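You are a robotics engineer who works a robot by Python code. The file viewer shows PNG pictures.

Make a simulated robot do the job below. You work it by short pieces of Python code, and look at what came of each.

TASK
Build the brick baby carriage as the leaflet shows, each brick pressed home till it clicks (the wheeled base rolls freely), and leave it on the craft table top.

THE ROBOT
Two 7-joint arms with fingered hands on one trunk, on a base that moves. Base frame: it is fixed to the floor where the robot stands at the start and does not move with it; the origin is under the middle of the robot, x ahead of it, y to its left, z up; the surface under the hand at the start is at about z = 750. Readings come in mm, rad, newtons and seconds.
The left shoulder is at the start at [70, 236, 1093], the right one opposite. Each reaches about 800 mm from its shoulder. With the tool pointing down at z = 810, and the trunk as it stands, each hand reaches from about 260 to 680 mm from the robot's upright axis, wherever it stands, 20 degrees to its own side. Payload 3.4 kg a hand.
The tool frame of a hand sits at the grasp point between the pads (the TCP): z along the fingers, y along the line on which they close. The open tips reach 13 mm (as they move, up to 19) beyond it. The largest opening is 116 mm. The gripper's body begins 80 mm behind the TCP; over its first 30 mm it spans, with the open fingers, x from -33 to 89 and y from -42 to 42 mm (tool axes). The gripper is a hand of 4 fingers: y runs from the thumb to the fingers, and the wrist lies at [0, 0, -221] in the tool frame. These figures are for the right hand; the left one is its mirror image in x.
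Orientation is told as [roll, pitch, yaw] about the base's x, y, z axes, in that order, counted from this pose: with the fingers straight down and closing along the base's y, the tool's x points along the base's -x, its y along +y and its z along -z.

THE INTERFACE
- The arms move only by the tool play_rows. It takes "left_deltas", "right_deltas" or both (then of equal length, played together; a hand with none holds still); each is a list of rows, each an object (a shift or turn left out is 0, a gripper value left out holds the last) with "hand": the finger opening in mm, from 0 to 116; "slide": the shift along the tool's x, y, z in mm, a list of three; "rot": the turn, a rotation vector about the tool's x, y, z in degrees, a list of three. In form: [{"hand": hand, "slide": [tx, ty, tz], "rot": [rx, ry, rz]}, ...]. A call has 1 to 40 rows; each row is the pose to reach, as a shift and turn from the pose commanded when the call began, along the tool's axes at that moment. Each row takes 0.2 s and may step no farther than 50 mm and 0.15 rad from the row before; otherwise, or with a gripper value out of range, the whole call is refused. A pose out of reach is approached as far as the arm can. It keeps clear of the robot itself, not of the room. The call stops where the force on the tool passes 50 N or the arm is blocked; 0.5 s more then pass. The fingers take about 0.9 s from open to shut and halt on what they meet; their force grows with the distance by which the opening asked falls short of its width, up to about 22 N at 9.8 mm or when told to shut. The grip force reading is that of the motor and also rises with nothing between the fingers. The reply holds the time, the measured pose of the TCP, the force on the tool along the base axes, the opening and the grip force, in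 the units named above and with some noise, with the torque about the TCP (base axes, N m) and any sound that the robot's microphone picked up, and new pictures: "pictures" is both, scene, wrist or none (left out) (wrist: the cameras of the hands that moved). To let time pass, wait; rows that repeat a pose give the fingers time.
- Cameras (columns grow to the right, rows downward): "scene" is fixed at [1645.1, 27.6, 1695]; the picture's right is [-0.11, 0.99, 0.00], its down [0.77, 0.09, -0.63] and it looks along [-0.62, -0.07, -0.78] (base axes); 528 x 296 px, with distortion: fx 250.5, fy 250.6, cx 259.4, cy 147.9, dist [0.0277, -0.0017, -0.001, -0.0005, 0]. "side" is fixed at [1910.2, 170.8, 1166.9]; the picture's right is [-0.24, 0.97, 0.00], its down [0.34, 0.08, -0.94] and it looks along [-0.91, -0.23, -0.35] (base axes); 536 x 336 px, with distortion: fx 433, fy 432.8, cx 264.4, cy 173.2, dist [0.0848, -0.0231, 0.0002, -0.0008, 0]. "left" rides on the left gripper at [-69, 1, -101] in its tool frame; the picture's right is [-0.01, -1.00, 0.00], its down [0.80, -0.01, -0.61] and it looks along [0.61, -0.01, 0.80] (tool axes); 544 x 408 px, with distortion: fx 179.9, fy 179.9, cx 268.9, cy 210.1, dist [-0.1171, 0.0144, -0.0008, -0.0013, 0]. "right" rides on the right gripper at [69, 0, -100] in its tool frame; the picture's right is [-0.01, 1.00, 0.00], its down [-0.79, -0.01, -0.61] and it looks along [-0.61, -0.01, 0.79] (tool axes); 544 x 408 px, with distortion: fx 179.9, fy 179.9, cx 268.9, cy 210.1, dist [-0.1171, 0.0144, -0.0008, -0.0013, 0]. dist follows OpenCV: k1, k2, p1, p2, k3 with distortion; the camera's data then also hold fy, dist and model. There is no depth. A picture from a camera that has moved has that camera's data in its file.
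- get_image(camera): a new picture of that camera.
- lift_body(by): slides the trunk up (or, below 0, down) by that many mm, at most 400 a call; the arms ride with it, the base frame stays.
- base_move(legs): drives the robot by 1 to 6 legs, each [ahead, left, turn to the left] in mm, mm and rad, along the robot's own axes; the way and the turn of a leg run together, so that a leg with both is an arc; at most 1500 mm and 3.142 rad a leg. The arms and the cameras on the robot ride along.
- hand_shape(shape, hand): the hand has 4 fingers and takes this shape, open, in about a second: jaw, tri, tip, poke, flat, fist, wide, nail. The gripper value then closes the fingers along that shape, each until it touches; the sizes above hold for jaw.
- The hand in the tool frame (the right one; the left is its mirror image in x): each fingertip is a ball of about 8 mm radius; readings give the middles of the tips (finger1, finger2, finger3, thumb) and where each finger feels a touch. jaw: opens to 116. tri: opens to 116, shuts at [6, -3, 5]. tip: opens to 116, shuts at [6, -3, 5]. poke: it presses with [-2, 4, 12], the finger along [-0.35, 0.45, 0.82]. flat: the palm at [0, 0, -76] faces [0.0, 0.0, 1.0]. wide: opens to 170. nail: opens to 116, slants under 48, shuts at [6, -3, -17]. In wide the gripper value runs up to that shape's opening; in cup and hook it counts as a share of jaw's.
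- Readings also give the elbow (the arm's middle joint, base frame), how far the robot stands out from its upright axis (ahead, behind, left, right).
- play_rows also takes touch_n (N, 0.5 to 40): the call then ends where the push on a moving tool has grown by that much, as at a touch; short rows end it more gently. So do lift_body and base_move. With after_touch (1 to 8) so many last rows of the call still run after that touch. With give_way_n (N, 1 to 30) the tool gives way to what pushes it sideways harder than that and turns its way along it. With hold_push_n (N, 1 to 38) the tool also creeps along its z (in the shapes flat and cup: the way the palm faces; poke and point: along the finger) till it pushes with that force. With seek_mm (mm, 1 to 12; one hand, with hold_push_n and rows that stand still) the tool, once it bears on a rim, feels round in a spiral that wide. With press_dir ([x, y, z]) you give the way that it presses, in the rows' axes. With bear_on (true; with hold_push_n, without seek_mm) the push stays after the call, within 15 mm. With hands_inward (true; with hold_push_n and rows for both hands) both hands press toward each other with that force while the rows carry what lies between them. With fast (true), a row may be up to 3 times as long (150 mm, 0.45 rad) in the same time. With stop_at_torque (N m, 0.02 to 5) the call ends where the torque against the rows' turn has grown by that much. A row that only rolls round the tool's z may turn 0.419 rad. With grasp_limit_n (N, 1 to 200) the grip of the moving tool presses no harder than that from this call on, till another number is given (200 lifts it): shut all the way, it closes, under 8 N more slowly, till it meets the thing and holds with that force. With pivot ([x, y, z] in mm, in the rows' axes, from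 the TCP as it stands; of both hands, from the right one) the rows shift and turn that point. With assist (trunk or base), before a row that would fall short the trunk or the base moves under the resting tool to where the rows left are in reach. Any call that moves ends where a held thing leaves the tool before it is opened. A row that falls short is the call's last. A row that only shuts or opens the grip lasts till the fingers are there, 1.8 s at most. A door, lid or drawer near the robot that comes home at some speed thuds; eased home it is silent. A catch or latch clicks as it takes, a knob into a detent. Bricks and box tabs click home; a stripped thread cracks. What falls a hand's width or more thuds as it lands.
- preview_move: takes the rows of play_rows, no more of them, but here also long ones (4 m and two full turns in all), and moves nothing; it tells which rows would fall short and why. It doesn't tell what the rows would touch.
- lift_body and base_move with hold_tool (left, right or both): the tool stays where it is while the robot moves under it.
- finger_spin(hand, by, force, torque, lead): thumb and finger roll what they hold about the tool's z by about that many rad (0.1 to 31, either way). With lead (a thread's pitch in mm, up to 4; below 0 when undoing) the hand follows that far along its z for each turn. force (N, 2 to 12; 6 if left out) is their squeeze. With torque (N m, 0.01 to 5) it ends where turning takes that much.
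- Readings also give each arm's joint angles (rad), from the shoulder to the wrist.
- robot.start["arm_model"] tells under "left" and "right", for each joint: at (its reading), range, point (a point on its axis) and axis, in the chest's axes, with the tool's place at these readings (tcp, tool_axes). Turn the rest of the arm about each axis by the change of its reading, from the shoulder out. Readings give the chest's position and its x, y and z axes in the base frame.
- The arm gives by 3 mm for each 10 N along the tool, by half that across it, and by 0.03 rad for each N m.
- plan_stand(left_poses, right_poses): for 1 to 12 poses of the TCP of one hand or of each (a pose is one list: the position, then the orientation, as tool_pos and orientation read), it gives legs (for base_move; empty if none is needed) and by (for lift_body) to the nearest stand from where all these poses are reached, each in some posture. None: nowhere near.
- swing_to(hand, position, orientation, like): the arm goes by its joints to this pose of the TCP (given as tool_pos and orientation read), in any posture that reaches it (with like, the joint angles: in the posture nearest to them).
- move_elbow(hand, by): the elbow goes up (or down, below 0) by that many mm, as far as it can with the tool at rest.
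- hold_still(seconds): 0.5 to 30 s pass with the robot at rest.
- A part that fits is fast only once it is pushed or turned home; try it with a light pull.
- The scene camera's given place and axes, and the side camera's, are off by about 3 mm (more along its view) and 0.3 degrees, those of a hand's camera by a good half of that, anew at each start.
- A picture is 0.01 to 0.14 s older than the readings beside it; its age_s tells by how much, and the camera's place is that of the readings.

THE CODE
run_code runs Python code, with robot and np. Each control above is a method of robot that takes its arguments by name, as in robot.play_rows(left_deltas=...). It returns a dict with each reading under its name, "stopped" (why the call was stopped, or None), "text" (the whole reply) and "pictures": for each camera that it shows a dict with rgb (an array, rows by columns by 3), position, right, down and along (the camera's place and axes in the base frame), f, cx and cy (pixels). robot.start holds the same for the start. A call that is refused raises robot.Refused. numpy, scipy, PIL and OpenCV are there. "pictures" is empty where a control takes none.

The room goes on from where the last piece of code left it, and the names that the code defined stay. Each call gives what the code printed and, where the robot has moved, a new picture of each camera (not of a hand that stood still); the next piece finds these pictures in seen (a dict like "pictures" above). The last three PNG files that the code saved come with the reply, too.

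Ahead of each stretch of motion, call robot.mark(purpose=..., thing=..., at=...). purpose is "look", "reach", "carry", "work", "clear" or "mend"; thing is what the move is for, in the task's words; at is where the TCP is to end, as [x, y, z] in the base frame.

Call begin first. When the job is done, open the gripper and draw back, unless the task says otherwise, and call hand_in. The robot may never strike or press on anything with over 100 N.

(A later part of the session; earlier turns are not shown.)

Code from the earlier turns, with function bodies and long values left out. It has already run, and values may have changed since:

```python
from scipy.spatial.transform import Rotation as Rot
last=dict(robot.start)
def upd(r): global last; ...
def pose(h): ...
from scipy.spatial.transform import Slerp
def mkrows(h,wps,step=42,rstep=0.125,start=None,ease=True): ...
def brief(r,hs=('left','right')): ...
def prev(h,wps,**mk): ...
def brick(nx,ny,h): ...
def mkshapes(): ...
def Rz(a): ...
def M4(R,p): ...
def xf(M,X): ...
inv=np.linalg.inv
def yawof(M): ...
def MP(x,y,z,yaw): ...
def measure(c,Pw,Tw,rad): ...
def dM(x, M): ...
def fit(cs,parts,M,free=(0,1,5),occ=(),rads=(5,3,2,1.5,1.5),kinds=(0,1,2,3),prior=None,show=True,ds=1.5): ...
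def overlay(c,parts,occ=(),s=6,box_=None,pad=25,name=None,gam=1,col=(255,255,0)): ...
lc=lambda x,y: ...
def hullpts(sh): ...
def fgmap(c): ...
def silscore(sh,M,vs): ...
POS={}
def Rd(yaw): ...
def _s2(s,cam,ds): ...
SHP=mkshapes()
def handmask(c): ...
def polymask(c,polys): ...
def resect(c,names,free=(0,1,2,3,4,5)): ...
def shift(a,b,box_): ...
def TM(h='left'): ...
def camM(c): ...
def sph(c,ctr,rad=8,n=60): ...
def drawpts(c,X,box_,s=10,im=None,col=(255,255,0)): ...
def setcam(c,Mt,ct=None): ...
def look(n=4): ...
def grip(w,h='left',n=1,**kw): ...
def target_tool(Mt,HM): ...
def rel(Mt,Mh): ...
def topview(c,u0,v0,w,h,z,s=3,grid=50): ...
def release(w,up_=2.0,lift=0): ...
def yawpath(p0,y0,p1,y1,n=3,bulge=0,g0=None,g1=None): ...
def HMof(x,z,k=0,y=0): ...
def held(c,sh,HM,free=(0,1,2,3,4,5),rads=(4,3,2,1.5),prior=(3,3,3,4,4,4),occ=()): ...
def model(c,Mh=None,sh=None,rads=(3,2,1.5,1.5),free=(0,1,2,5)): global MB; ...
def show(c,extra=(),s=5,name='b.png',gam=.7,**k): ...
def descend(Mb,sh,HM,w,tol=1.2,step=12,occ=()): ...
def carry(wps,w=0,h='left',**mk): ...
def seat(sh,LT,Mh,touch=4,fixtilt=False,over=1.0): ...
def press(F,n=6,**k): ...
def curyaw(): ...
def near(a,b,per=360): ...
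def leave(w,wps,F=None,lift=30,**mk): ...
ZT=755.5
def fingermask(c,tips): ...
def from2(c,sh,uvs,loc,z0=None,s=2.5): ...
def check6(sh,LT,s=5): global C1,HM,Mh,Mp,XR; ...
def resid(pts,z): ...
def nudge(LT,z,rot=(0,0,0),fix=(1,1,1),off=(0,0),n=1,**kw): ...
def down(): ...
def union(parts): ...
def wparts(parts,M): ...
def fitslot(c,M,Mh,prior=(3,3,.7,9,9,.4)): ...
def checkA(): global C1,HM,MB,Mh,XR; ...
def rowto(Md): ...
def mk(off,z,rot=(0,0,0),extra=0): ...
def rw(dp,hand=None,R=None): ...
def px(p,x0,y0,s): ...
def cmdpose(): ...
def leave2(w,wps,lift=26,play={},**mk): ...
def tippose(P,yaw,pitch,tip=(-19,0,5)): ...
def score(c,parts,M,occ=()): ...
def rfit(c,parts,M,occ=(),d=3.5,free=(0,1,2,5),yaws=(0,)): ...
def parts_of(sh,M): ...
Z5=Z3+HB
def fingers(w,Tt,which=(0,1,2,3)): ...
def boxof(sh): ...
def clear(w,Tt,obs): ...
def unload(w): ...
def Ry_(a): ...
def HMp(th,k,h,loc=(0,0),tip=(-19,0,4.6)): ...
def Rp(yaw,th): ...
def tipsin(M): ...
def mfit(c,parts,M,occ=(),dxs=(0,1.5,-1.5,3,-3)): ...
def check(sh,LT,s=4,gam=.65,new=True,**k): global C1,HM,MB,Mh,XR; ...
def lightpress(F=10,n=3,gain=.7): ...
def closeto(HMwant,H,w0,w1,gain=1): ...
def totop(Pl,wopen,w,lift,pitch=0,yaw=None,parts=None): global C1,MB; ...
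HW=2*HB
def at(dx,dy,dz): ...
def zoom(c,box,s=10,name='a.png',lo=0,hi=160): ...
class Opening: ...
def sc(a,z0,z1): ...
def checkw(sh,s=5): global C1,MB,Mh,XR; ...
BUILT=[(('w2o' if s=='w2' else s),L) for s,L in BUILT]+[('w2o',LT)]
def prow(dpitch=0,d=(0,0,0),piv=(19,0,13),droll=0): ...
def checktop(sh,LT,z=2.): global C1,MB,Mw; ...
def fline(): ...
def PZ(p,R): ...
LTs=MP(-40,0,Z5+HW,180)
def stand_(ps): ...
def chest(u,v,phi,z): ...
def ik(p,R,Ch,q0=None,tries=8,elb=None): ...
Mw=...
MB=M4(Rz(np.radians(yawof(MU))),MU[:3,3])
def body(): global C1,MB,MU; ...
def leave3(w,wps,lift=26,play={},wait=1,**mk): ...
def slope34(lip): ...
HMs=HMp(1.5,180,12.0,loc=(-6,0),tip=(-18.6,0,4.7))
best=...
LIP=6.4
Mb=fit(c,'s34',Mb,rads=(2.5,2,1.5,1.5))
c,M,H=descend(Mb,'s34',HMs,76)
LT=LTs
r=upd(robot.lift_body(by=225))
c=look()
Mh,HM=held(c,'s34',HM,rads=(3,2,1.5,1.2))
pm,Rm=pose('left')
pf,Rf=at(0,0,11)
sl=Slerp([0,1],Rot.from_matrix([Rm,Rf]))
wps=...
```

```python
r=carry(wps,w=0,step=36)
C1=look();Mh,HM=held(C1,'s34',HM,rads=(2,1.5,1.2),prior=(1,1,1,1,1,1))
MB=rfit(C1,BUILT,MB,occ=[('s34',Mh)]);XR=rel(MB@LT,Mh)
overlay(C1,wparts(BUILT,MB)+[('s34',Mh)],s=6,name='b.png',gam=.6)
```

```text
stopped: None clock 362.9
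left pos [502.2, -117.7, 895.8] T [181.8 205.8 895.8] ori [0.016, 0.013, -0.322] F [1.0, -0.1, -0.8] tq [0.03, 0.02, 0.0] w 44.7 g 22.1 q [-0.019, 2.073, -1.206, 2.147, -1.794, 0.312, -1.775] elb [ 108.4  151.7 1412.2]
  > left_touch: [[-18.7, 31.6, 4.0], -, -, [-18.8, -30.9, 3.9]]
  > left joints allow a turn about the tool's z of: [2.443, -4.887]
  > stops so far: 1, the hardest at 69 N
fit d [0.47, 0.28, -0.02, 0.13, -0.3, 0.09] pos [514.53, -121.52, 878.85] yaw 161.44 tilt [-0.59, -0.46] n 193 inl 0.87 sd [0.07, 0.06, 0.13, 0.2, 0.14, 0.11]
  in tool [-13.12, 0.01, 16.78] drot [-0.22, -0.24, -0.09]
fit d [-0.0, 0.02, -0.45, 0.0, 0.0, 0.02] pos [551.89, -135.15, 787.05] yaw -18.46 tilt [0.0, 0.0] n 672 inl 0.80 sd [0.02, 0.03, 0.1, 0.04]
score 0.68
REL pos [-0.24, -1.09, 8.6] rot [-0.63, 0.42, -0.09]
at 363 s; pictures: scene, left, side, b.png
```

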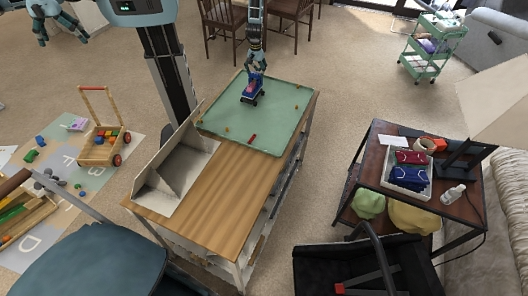

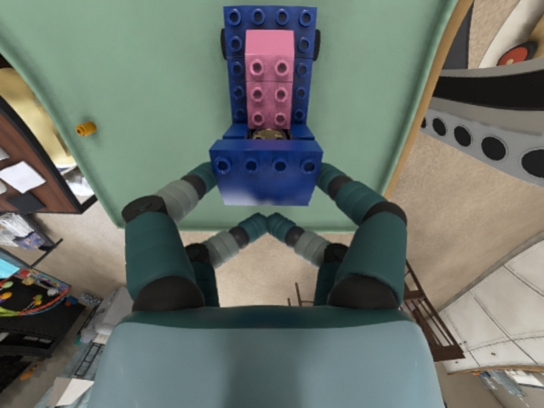

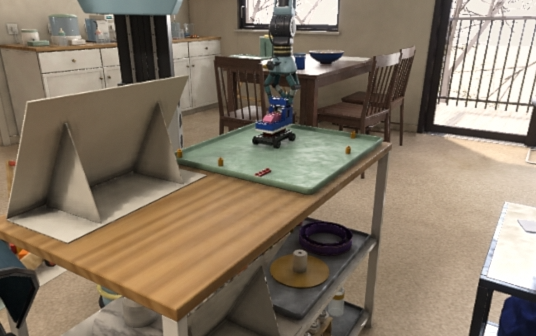

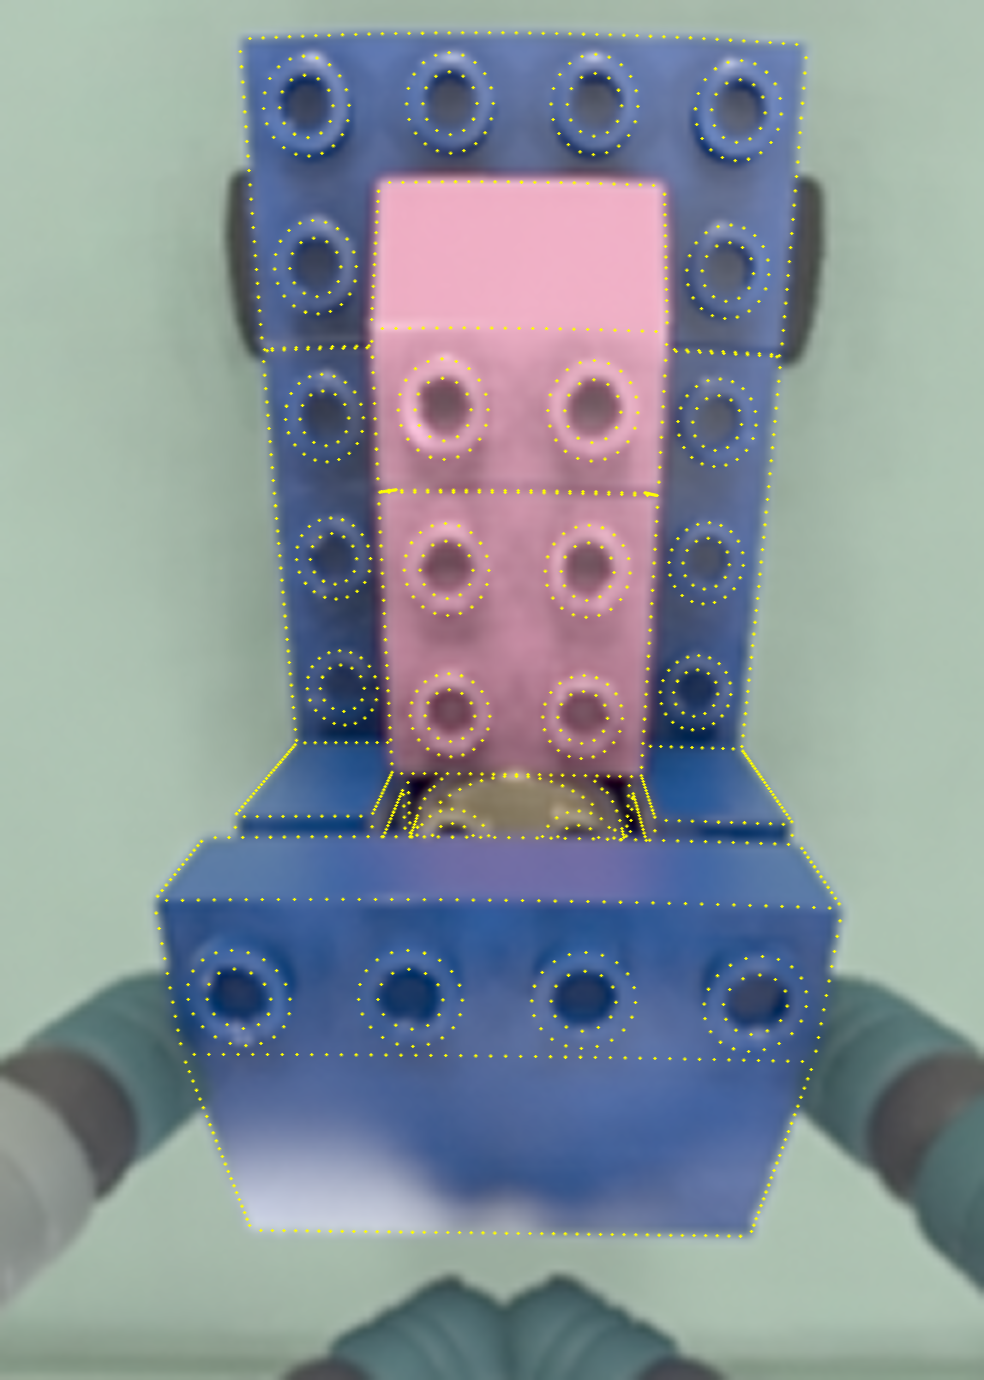

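```python
def checks():
    global C1,Mh,HM,MB,XR
    C1=look();Mh,HM=held(C1,'s34',HM,rads=(2,1.5,1.2),prior=(1,1,1,1,1,1))
    MB=mfit(C1,BUILT,MB,[('s34',Mh)]);XR=rel(MB@LT,Mh)
    overlay(C1,wparts(BUILT,MB)+[('s34',Mh)],s=6,name='b.png',gam=.6)
r=nudge(LT,5.9,fix=(.6,.6,1),off=(0,-.15),n=1)
checks()
```

```text
nudge [ 0.1 -0.9  2.6] [ 0.4  0.2 -0.1]
stopped: None clock 363.4
left pos [502.7, -118.1, 893.7] T [182.4 205.6 893.7] ori [0.015, 0.018, -0.321] F [0.4, 0.5, -1.1] tq [-0.01, 0.0, -0.01] w 44.7 g 21.9 q [-0.021, 2.061, -1.203, 2.142, -1.805, 0.321, -1.765] elb [ 108.1  154.1 1407.8]
  > left_touch: [[-19.3, 32.3, 4.8], -, -, [-17.6, -30.9, 3.8]]
  > left joints allow a turn about the tool's z of: [2.443, -4.887]
  > stops so far: 1, the hardest at 69 N
fit d [-0.02, 0.01, -0.02, 0.04, -0.02, -0.03] pos [514.92, -121.88, 876.67] yaw 161.47 tilt [-0.32, -0.54] n 190 inl 0.86 sd [0.07, 0.06, 0.13, 0.2, 0.14, 0.11]
  in tool [-13.1, 0.01, 16.8] drot [-0.05, -0.01, 0.03]
fit d [-0.07, 0.02, 0.03, 0.0, 0.0, 0.02] pos [552.26, -134.85, 787.69] yaw -18.49 tilt [0.0, 0.0] n 604 inl 0.75 sd [0.03, 0.03, 0.12, 0.04]
  score 0.66
REL pos [-0.48, -0.45, 5.78] rot [-0.61, 0.13, -0.04]
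at 363 s; pictures: scene, side, b.png
```

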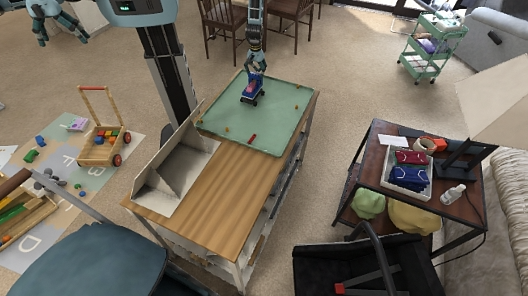

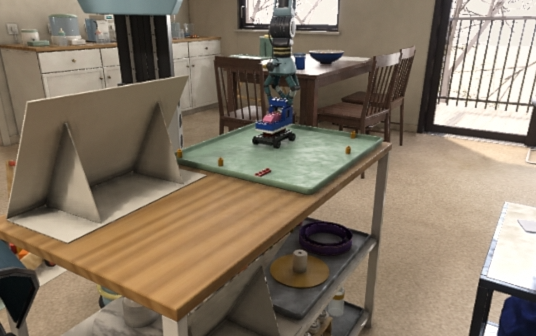

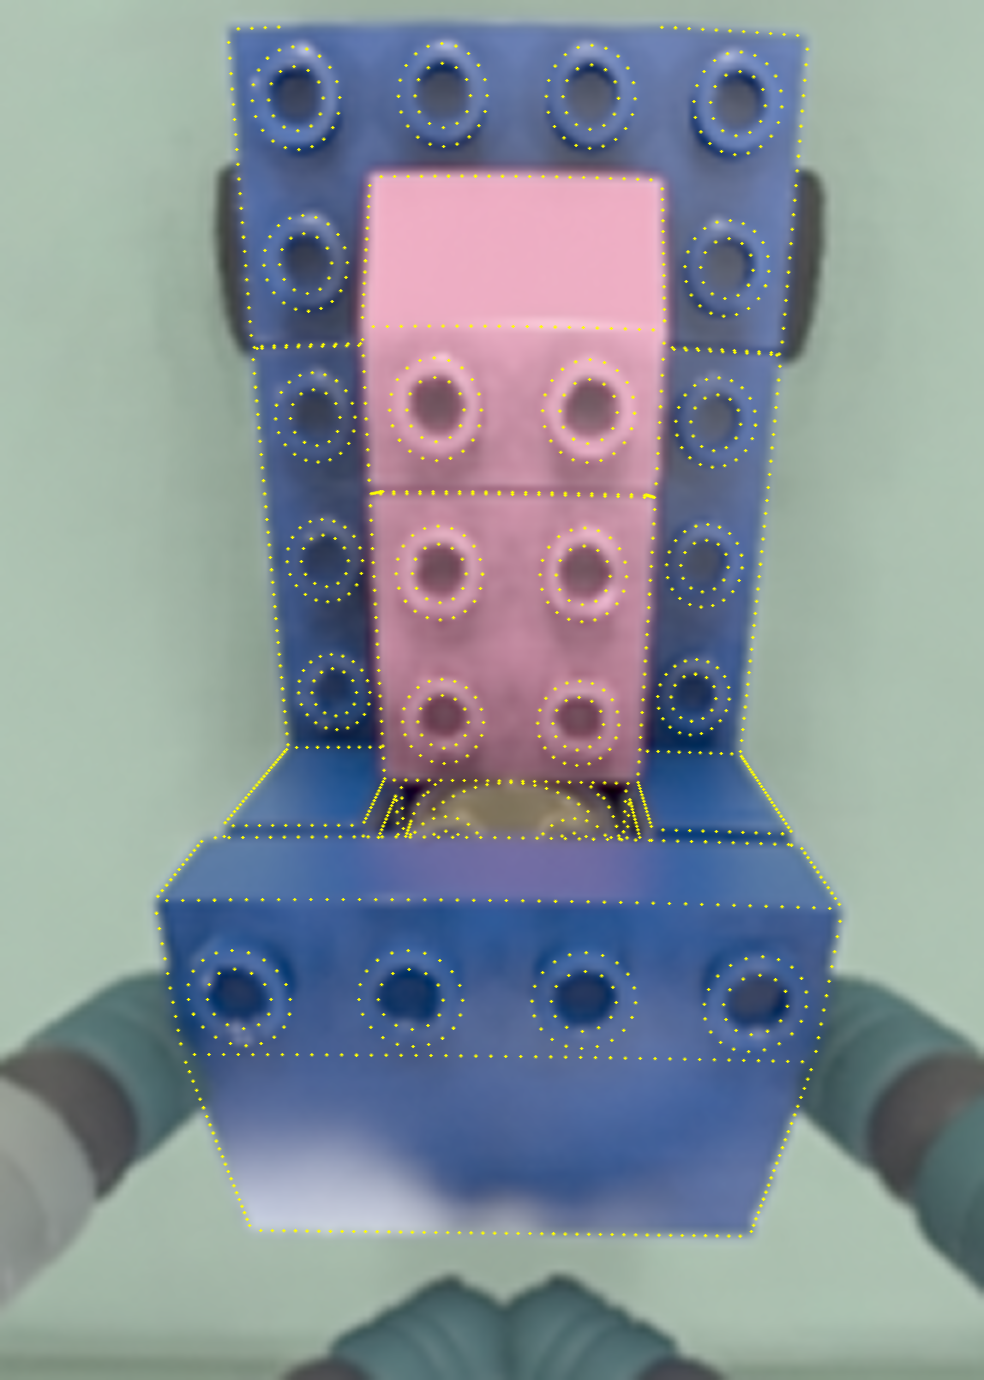

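```python
lightpress(9,3,.8)
checks();fline()
```

```text
stopped: None clock 364.8
left pos [501.3, -118.0, 890.8] T [181.  205.2 890.8] ori [0.013, 0.015, -0.32] F [-0.5, -0.7, 8.8] tq [-0.03, -0.12, -0.02] w 44.4 g 21.6 q [-0.028, 2.046, -1.203, 2.124, -1.801, 0.314, -1.772] elb [ 106.3  151.9 1404.5]
  > left_mean force: [0.2, 0.39, 6.37]
  > left_touch: [[-18.7, 32.2, 4.6], -, -, [-18.8, -31.5, 4.4]]
  > right_mean force: [0.47, -0.14, -0.18]
  > left joints allow a turn about the tool's z of: [2.443, -4.887]
  > stops so far: 1, the hardest at 69 N
fit d [-0.25, 0.24, 0.83, 0.5, 1.27, 0.08] pos [513.31, -121.58, 874.64] yaw 161.61 tilt [0.82, -0.87] n 193 inl 0.90 sd [0.07, 0.06, 0.13, 0.21, 0.14, 0.11]
  in tool [-12.77, 0.17, 15.97] drot [-0.07, 1.36, -0.06]
fit d [-0.07, 0.04, -0.02, 0.0, 0.0, -0.0] pos [551.52, -134.23, 788.61] yaw -18.47 tilt [0.0, 0.0] n 577 inl 0.77 sd [0.03, 0.03, 0.13, 0.04]
  score 0.65
REL pos [0.25, 0.11, 2.83] rot [-0.57, -1.05, 0.07]
F carriage [-0.3 -0.8  8.8] line at TCP height x -38.8 y 0.6
at 365 s; pictures: scene, left, side, b.png
```

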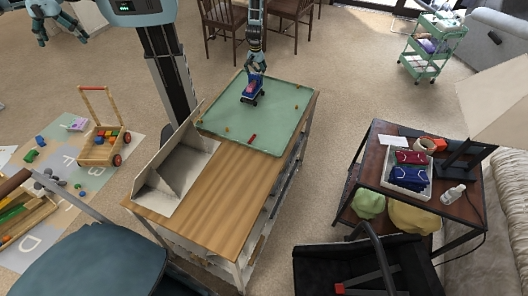

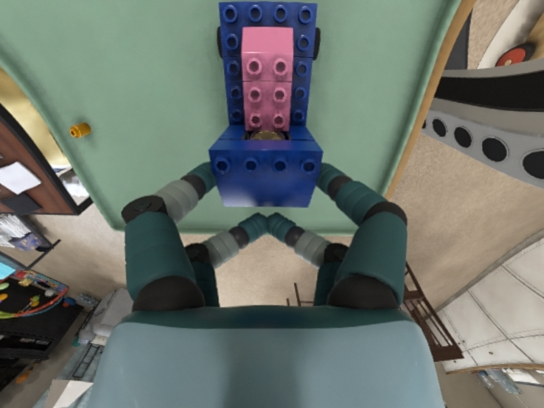

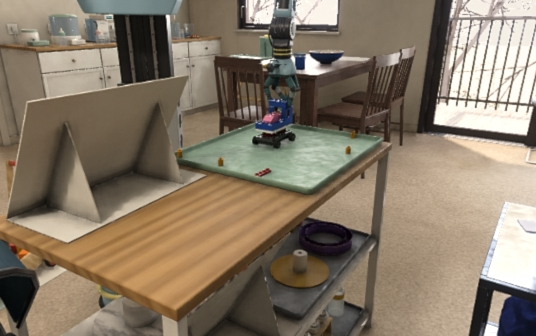

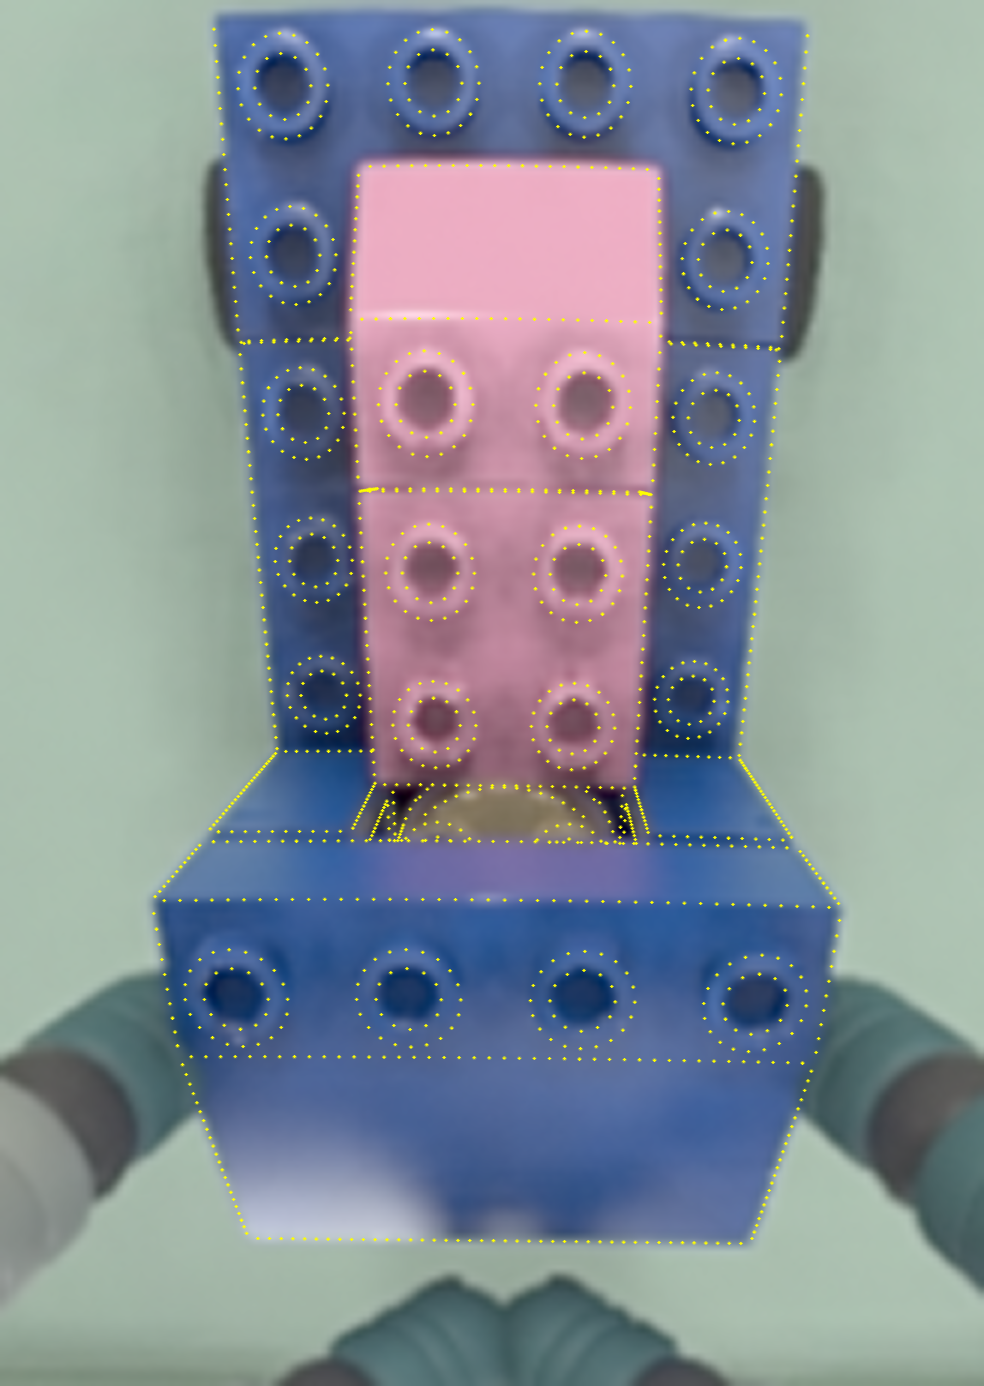

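```python
yw=yawof(MB)
pt,Rt=tippose(xf(MB,np.array([-22,0,Z5+HW+2.8+32.5+4])),yw,-21.5,tip=(-18.6,0,3.7))
robot.mark(purpose='work',thing='blue slope brick',at=[float(x) for x in pt-[0,0,7]])
pm,Rm=pose('left')
prev('left',[(pm+[0,0,26],Rm),(pt,Rt)])
r=leave3(76,[(pt+[0,0,5],Rt,0),(pt,Rt,0),(pt,Rt,0)],lift=25,step=11,rstep=.09,wait=0)
print(r['left_fingertips'])
def checkt(z=2.):
    global C1,MB,Mw
    C1=look();Mw=fit(C1,'s34',MB@LT@MP(0,0,z,0),free=(0,1,2,5),rads=(3,2,1.5),show=False)
    MB=mfit(C1,BUILT,MB,[('s34',Mw)])
    Mw=fit(C1,'s34',MB@LT@MP(0,0,z,0),free=(0,1,2,3,4,5),rads=(2,1.5,1.2),prior=(.3,.3,2,2,2,.5));rel(MB@LT,Mw)
    overlay(C1,wparts(BUILT,MB)+[('s34',Mw)],s=6,name='b.png',gam=.6);print(tipsin(MB))
checkt(2.8)
```

```text
every row is in reach
left fingertips at the last pose, as now bent (base frame): [[543.0, -92.0, 906.0], [497.0, -110.0, 899.0], [494.0, -121.0, 899.0], [519.0, -161.0, 906.0]]
stopped: None clock 367.4
left pos [513.4, -122.5, 906.5] T [193.9 204.7 906.5] ori [-0.007, -0.371, -0.318] F [0.0, 0.5, 0.0] tq [0.01, 0.0, 0.01] w 16.2 g 0.0 q [0.92, 2.149, -1.969, 2.032, -0.925, 0.389, -2.988] elb [  14.5   74.4 1372.2]
  > left joints allow a turn about the tool's z of: [0.175, -6.283]
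  > stops so far: 1, the hardest at 69 N
[[-18.8, 18.7, 4.0], [19.3, 13.7, 4.4], [18.5, -14.6, 4.1], [-17.6, -14.8, 4.1]]
fit d [0.05, 0.01, -0.27, 0.0, 0.0, -0.04] pos [554.45, -135.72, 786.64] yaw -18.72 tilt [0.0, 0.0] n 584 inl 0.76 sd [0.05, 0.04, 0.17, 0.07]
  score 0.66
fit d [-0.05, -0.1, 0.33, 0.36, 0.66, 0.05] pos [516.51, -122.98, 872.97] yaw 161.33 tilt [0.66, -0.36] n 55 inl 0.89 sd [0.12, 0.1, 0.39, 0.55, 0.41, 0.16]
REL pos [0.01, 0.11, 3.13] rot [-0.13, -0.74, 0.05]
[[-24.3  18.2 122.8]
 [-59.6  12.9 108.7]
 [-58.8 -15.4 109.4]
 [-25.1 -15.3 122.5]]
at 368 s; pictures: scene, left, side, b.png
```

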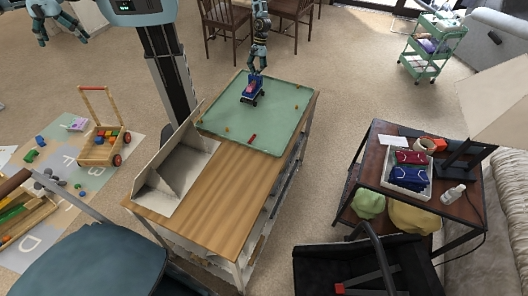

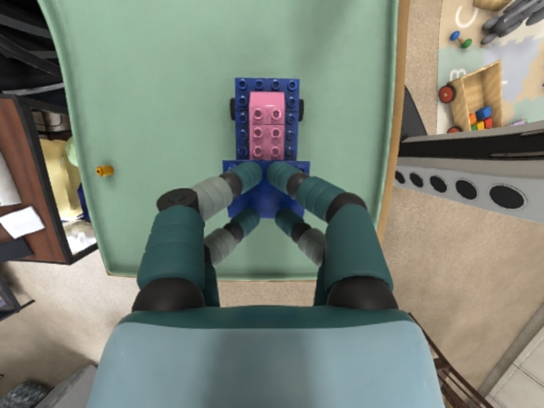

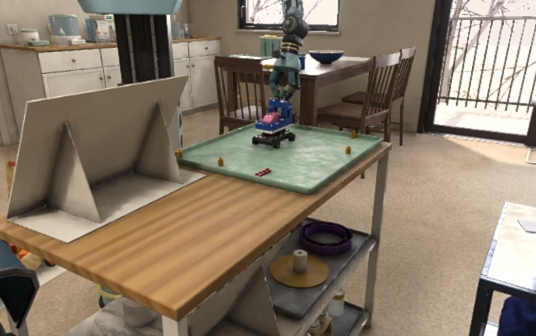

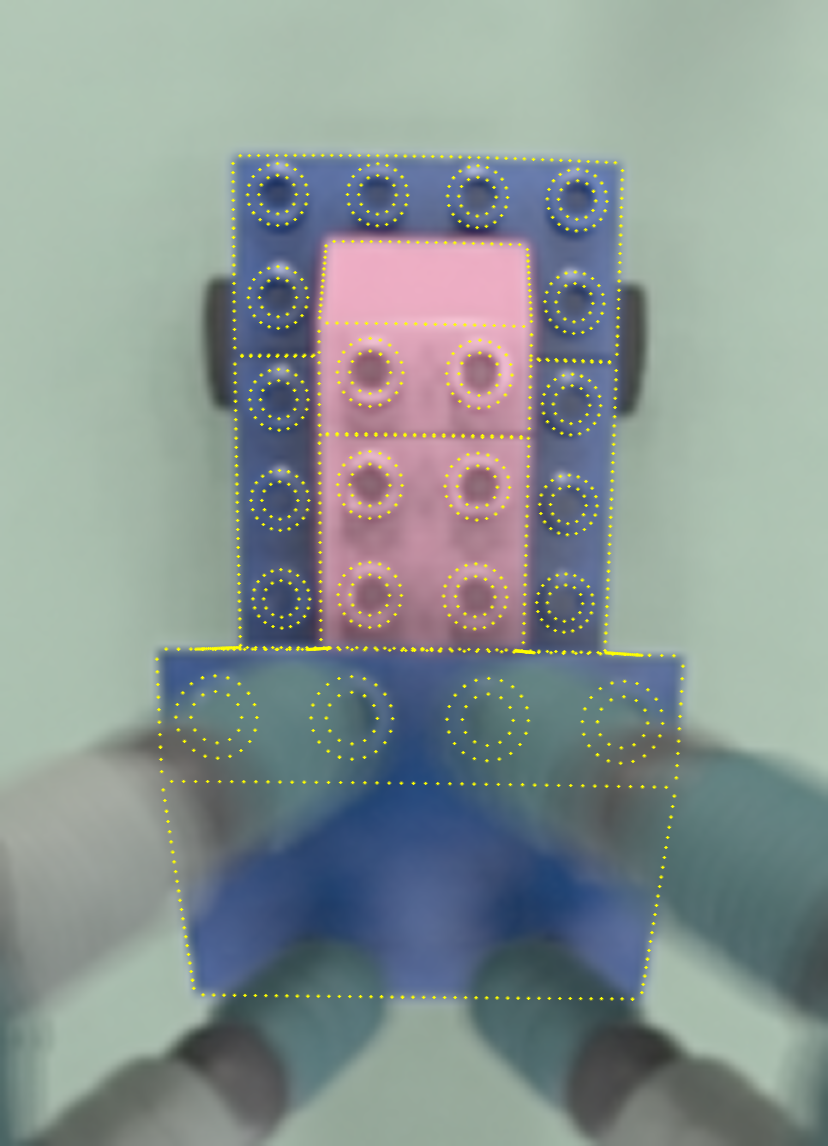

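```python
row=prow(0,(2.0,0,-1));row['hand']=0.
r=upd(robot.play_rows(left_deltas=[row,{**row}]));brief(r,('left',));print(r['left_fingertips'])
print(tipsin(MB))
r=upd(robot.play_rows(left_deltas=[{}]*3,hold_push_n=12,press_dir=down()));brief(r,('left',));print(r['left_fingertips'])
checkt(2.8);fline()
```

```text
stopped: None clock 369.0
left pos [513.8, -121.4, 907.6] T [194.  205.9 907.6] ori [-0.006, -0.371, -0.318] F [0.1, 0.3, 1.0] tq [0.02, -0.04, -0.02] w 0.1 g 22.5 q [0.932, 2.152, -1.97, 2.035, -0.956, 0.396, -2.958] elb [  13.    71.5 1366.8]
  > left joints allow a turn about the tool's z of: [0.175, -6.283]
  > stops so far: 1, the hardest at 69 N
[[-18.8, 6.0, 4.3], [18.8, 4.4, 3.7], [19.3, -4.9, 4.4], [-18.2, -4.5, 4.3]]
[[-24.    6.7 123.7]
 [-59.3   4.8 110.7]
 [-59.4  -4.6 109.9]
 [-24.5  -3.8 123.6]]
stopped: None clock 369.8
left pos [515.0, -122.0, 903.6] T [195.3 205.7 903.6] ori [-0.001, -0.374, -0.318] F [0.2, 0.7, 9.7] tq [0.02, -0.06, 0.02] w 0.1 g 22.2 q [0.944, 2.145, -1.984, 2.026, -0.949, 0.389, -2.969] elb [  13.5   74.  1366.3]
  > left_mean force: [0.05, 0.65, 5.07]
  > right_mean force: [0.14, -0.17, -0.1]
  > left joints allow a turn about the tool's z of: [0.175, -6.283]
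  > stops so far: 1, the hardest at 69 N
[[-18.8, 6.0, 4.3], [18.8, 4.4, 3.7], [19.3, -4.9, 4.4], [-17.2, -2.3, 3.8]]
fit d [-0.09, 0.03, 0.13, 0.0, 0.0, 0.01] pos [553.58, -134.74, 787.2] yaw -18.55 tilt [0.0, 0.0] n 454 inl 0.84 sd [0.07, 0.05, 0.22, 0.08]
  score 0.70
fit d [0.06, -0.06, -0.72, 1.44, 1.95, 0.13] pos [515.73, -122.08, 872.48] yaw 161.59 tilt [1.95, -1.44] n 41 inl 0.74 sd [0.12, 0.12, 0.46, 0.64, 0.47, 0.15]
REL pos [-0.08, 0.04, 2.08] rot [-0.75, -2.3, 0.13]
[[-21.6   5.9 119.3]
 [-56.8   4.1 106.1]
 [-57.   -5.2 105.3]
 [-23.2  -2.4 119.2]]
F carriage [-0.   0.7  9.7] line at TCP height x -35.4 y 3.7
at 370 s; pictures: scene, left, side, b.png
```

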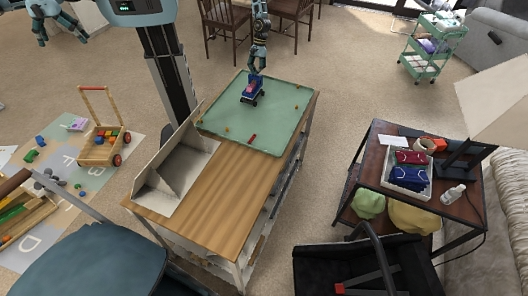

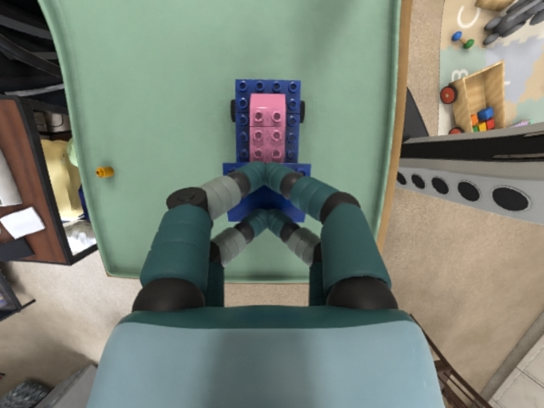

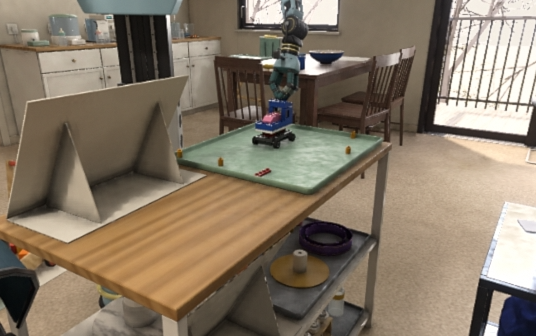

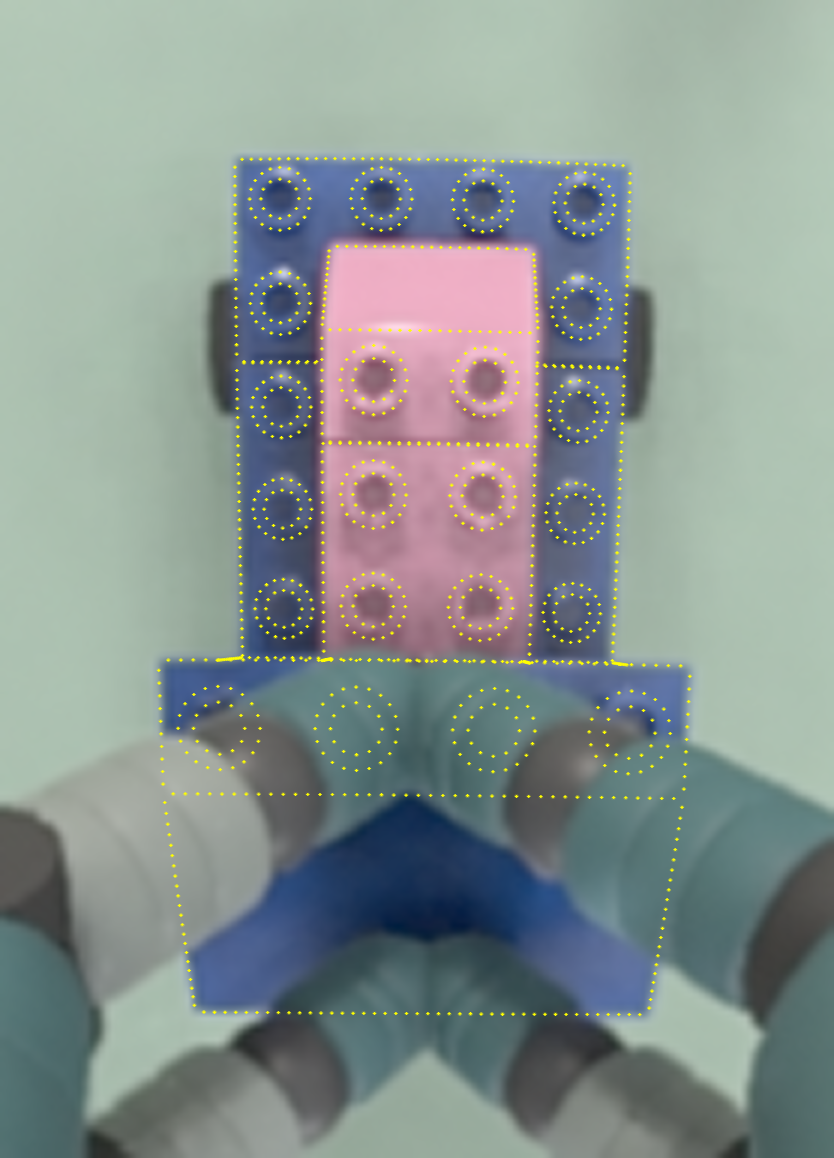

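```python
pv=(0,0,12.5)
rows=[prow(a,piv=pv) for a in (-.6,-1.1,-1.4,-1.7,-2.,-2.,-2.)]
r=upd(robot.play_rows(left_deltas=rows,hold_push_n=37,press_dir=down()));brief(r,('left',));print(r['left_fingertips'])
checkt(.5);fline()
```

```text
stopped: None clock 371.6
left pos [514.6, -122.3, 901.2] T [195.  205.3 901.2] ori [0.012, -0.411, -0.322] F [0.2, 1.1, 35.4] tq [0.02, -0.27, 0.1] w 0.1 g 21.8 q [1.073, 2.164, -2.084, 1.995, -0.939, 0.415, -3.037] elb [   7.7   64.  1350.8]
  > left_mean force: [1.18, 3.39, 34.77]
  > right_mean force: [0.33, 0.03, -0.19]
  > left joints allow a turn about the tool's z of: [0.175, -6.283]
  > heard: click
  > stops so far: 1, the hardest at 69 N
[[-19.1, 6.5, 4.1], [19.0, 4.8, 2.5], [18.1, -4.8, 3.3], [-18.4, -3.6, 3.9]]
fit d [0.05, -0.03, -0.03, 0.0, 0.0, 0.03] pos [554.76, -135.64, 787.46] yaw -18.55 tilt [0.0, 0.0] n 448 inl 0.84 sd [0.08, 0.05, 0.22, 0.08]
  score 0.70
fit d [-0.13, 0.03, -0.4, 0.14, -0.97, 0.08] pos [516.71, -122.89, 870.76] yaw 161.53 tilt [-0.97, -0.14] n 32 inl 0.90 sd [0.13, 0.12, 0.56, 0.72, 0.47, 0.15]
REL pos [0.13, 0.01, 0.1] rot [-0.44, 0.87, 0.08]
[[-23.2   6.5 117.7]
 [-58.8   4.7 103.9]
 [-57.6  -4.9 103.4]
 [-23.9  -3.6 117.5]]
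F carriage [-0.2  1.1 35.4] line at TCP height x -35.3 y 2.8
at 372 s; pictures: scene, right, left, side, b.png
```

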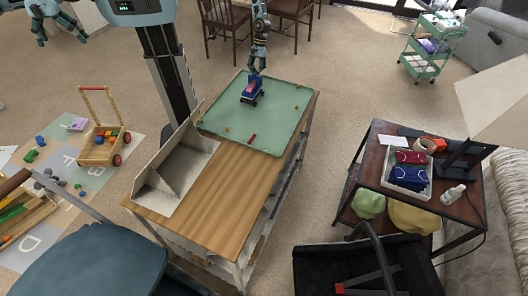

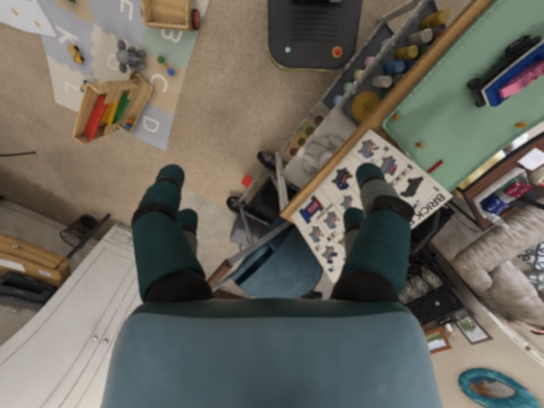

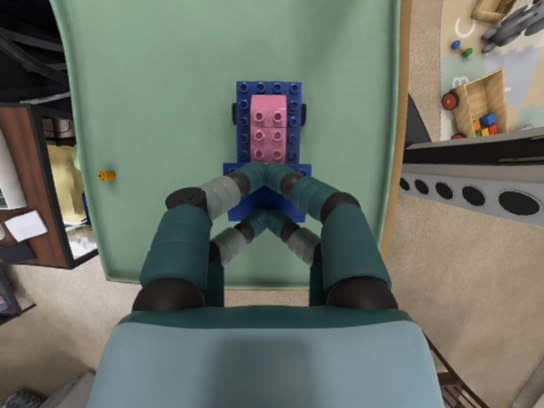

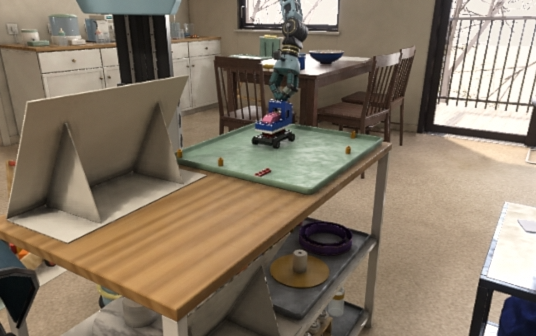

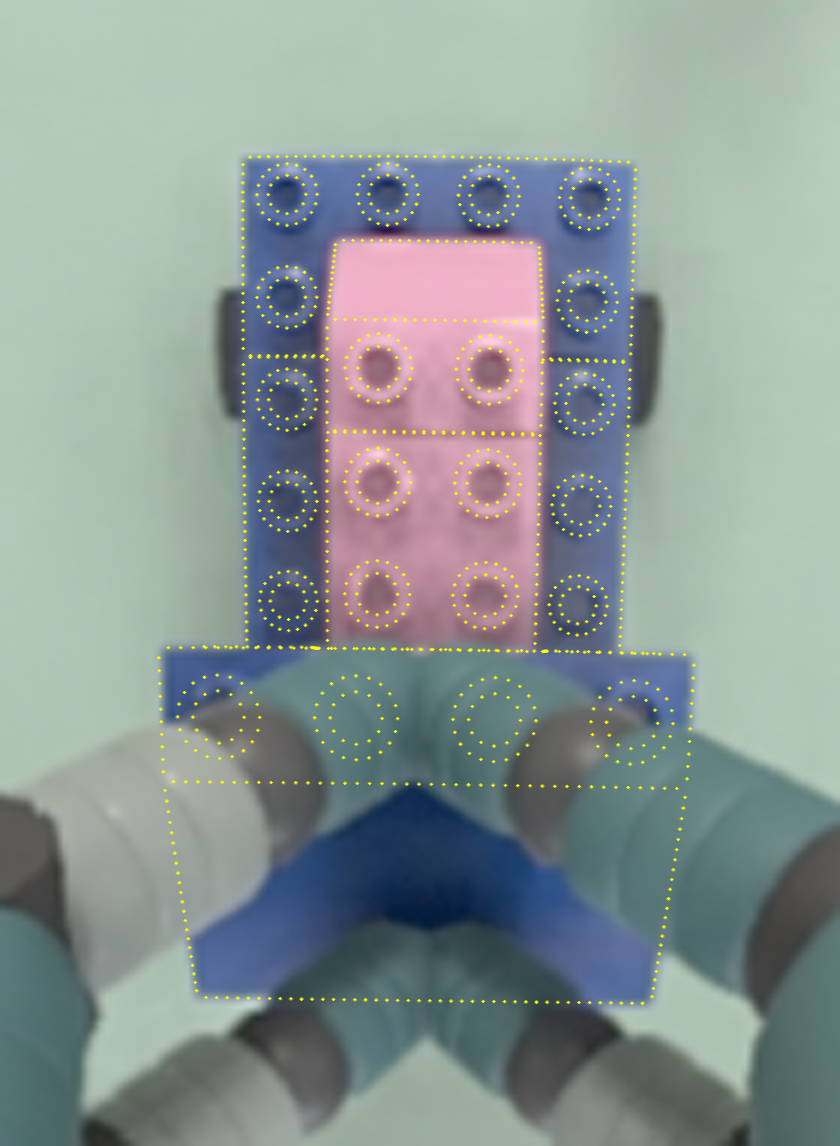

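```python
rows=[prow(a,piv=pv) for a in (-.5,-1.0,-1.3,-1.3)]
r=upd(robot.play_rows(left_deltas=rows,hold_push_n=37,press_dir=down()));brief(r,('left',));print(r['left_fingertips'])
checkt(0.);fline()
```

```text
stopped: None clock 372.9
left pos [514.8, -121.3, 899.6] T [194.9 206.3 899.6] ori [0.012, -0.423, -0.326] F [1.8, 3.6, 38.0] tq [0.14, 0.05, 0.03] w 0.1 g 22.2 q [1.166, 2.194, -2.131, 1.981, -0.993, 0.464, -3.019] elb [  -2.7   52.5 1341.7]
  > left joints allow a turn about the tool's z of: [0.175, -6.283]
  > stops so far: 1, the hardest at 69 N
[[-19.1, 6.5, 4.1], [19.0, 4.8, 2.5], [18.1, -4.8, 3.3], [-18.4, -3.6, 3.9]]
fit d [-0.02, 0.01, -0.06, 0.0, 0.0, 0.0] pos [554.9, -134.54, 786.55] yaw -18.55 tilt [0.0, 0.0] n 438 inl 0.88 sd [0.08, 0.05, 0.22, 0.08]
  score 0.71
fit d [-0.05, -0.07, -0.58, 0.59, -0.49, 0.03] pos [516.92, -121.88, 869.17] yaw 161.48 tilt [-0.49, -0.59] n 32 inl 0.90 sd [0.12, 0.12, 0.51, 0.67, 0.48, 0.15]
REL pos [0.03, 0.08, -0.58] rot [-0.71, 0.28, 0.03]
[[-23.1   6.3 117.2]
 [-58.5   4.7 103. ]
 [-57.4  -4.9 102.6]
 [-23.8  -3.8 117. ]]
F carriage [ 0.6  4.  38. ] line at TCP height x -44.6 y 2.9
at 373 s; pictures: scene, side, b.png
```

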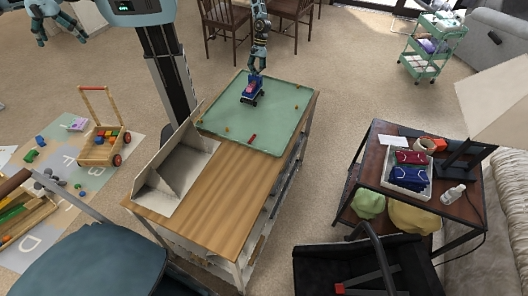

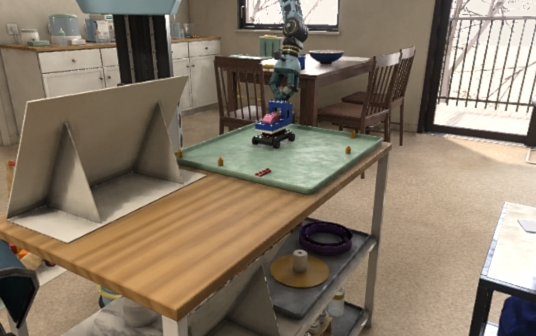

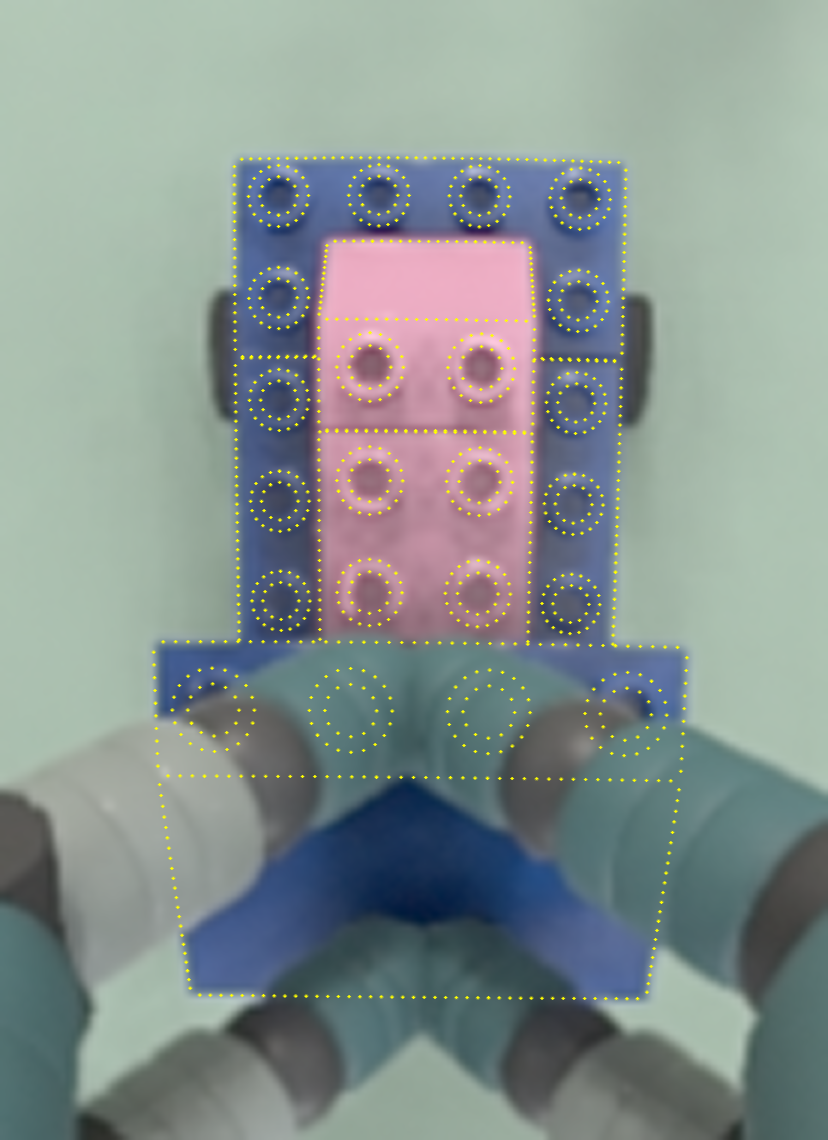

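```python
BUILT.append(('s34',LTs.copy()));MB[2,3]=787.5
def leave3(w,wps,lift=26,play={},wait=1,side=(0,0,0),**mk):
    """unload with the opening unchanged, then open, rise and go on"""
    pm,R=pose('left');pc,_=cmdpose();u=pm[2]-pc[2];sd_=np.array(side,float)
    def rw(dz): return {'slide':[float(x) for x in R.T@(np.array([0,0,dz])+sd_)]}
    pre=[rw(u*f) for f in ((.35,.7) if u>4 else (.6,))]+[rw(u+.3)]+[rw(u+1.)]*wait
    last['left_gripper_width']=w
    rows=mkrows('left',[(pm+[0,0,lift],R,w)]+wps,start=(pm+[0,0,1.],R),**mk)
    off=R.T@(pm+[0,0,1.]-pc+sd_)
    for x in rows:x['slide']=[float(a) for a in np.array(x['slide'])+off]
    r=upd(robot.play_rows(left_deltas=pre+rows,**play));brief(r,('left',));return r
def ypose(nm,yaw):
    M=M4(Rz(np.radians(yaw)),POS[nm][:3,3]*[1,1,0]+[0,0,ZT]);return M
Mb=ypose('yelC',72);HMb=HMp(3,0,14.1,tip=(-18.6,0,4.4))
pg,Rg=target_tool(Mb,HMb);pm,Rm=pose('left')
wps=[(pm+(pg-pm)*[.15,.15,0]+[0,0,30],Rp(-3,-12),20),(pm+(pg-pm)*[.55,.55,0]+[0,0,10],Rp(35,0),30),(pg+[0,0,50],Rp(68,3),36),(pg+[0,0,26],Rg,36)]
prev('left',[(pm+[0,0,20],Rm)]+wps)
robot.mark(purpose='reach',thing='yellow round brick',at=[float(x) for x in pg])
r=leave3(12,wps,lift=18,side=MB[:3,:3]@np.array([0,.5,0]))
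c=look();Mb=rfit(c,'r1',Mb,free=(0,1));overlay(c,[('r1',Mb)],s=10,name='a.png',gam=.8);print(r['left_fingertips'])
```

```text
every row is in reach
left fingertips at the last pose, as now bent (base frame): [[807.0, -231.0, 786.0], [796.0, -267.0, 789.0], [806.0, -270.0, 789.0], [816.0, -235.0, 786.0]]
stopped: None clock 377.9
left pos [807.1, -246.9, 806.1] T [511.8 178.9 806.1] ori [-0.002, 0.064, 1.253] F [0.2, 0.3, 0.5] tq [0.0, -0.03, -0.01] w 33.9 g 0.1 q [0.717, 0.899, -1.279, 1.501, -2.005, 1.147, -0.005] elb [ 239.   173.6 1166.6]
  > left joints allow a turn about the tool's z of: [2.967, -3.142]
  > stops so far: 1, the hardest at 69 N
fit d [-0.14, -0.35, 0.0, 0.0, 0.0, 0.0] pos [811.6, -230.56, 755.5] yaw 72.00 tilt [0.0, 0.0] n 73 inl 0.60 sd [0.08, 0.11]
score 0.54
[[-19.7, 26.0, 5.0], [19.3, 26.7, 5.1], [18.8, -25.8, 5.1], [-17.7, -26.0, 5.0]]
at 378 s; pictures: scene, right, left, side, a.png
```

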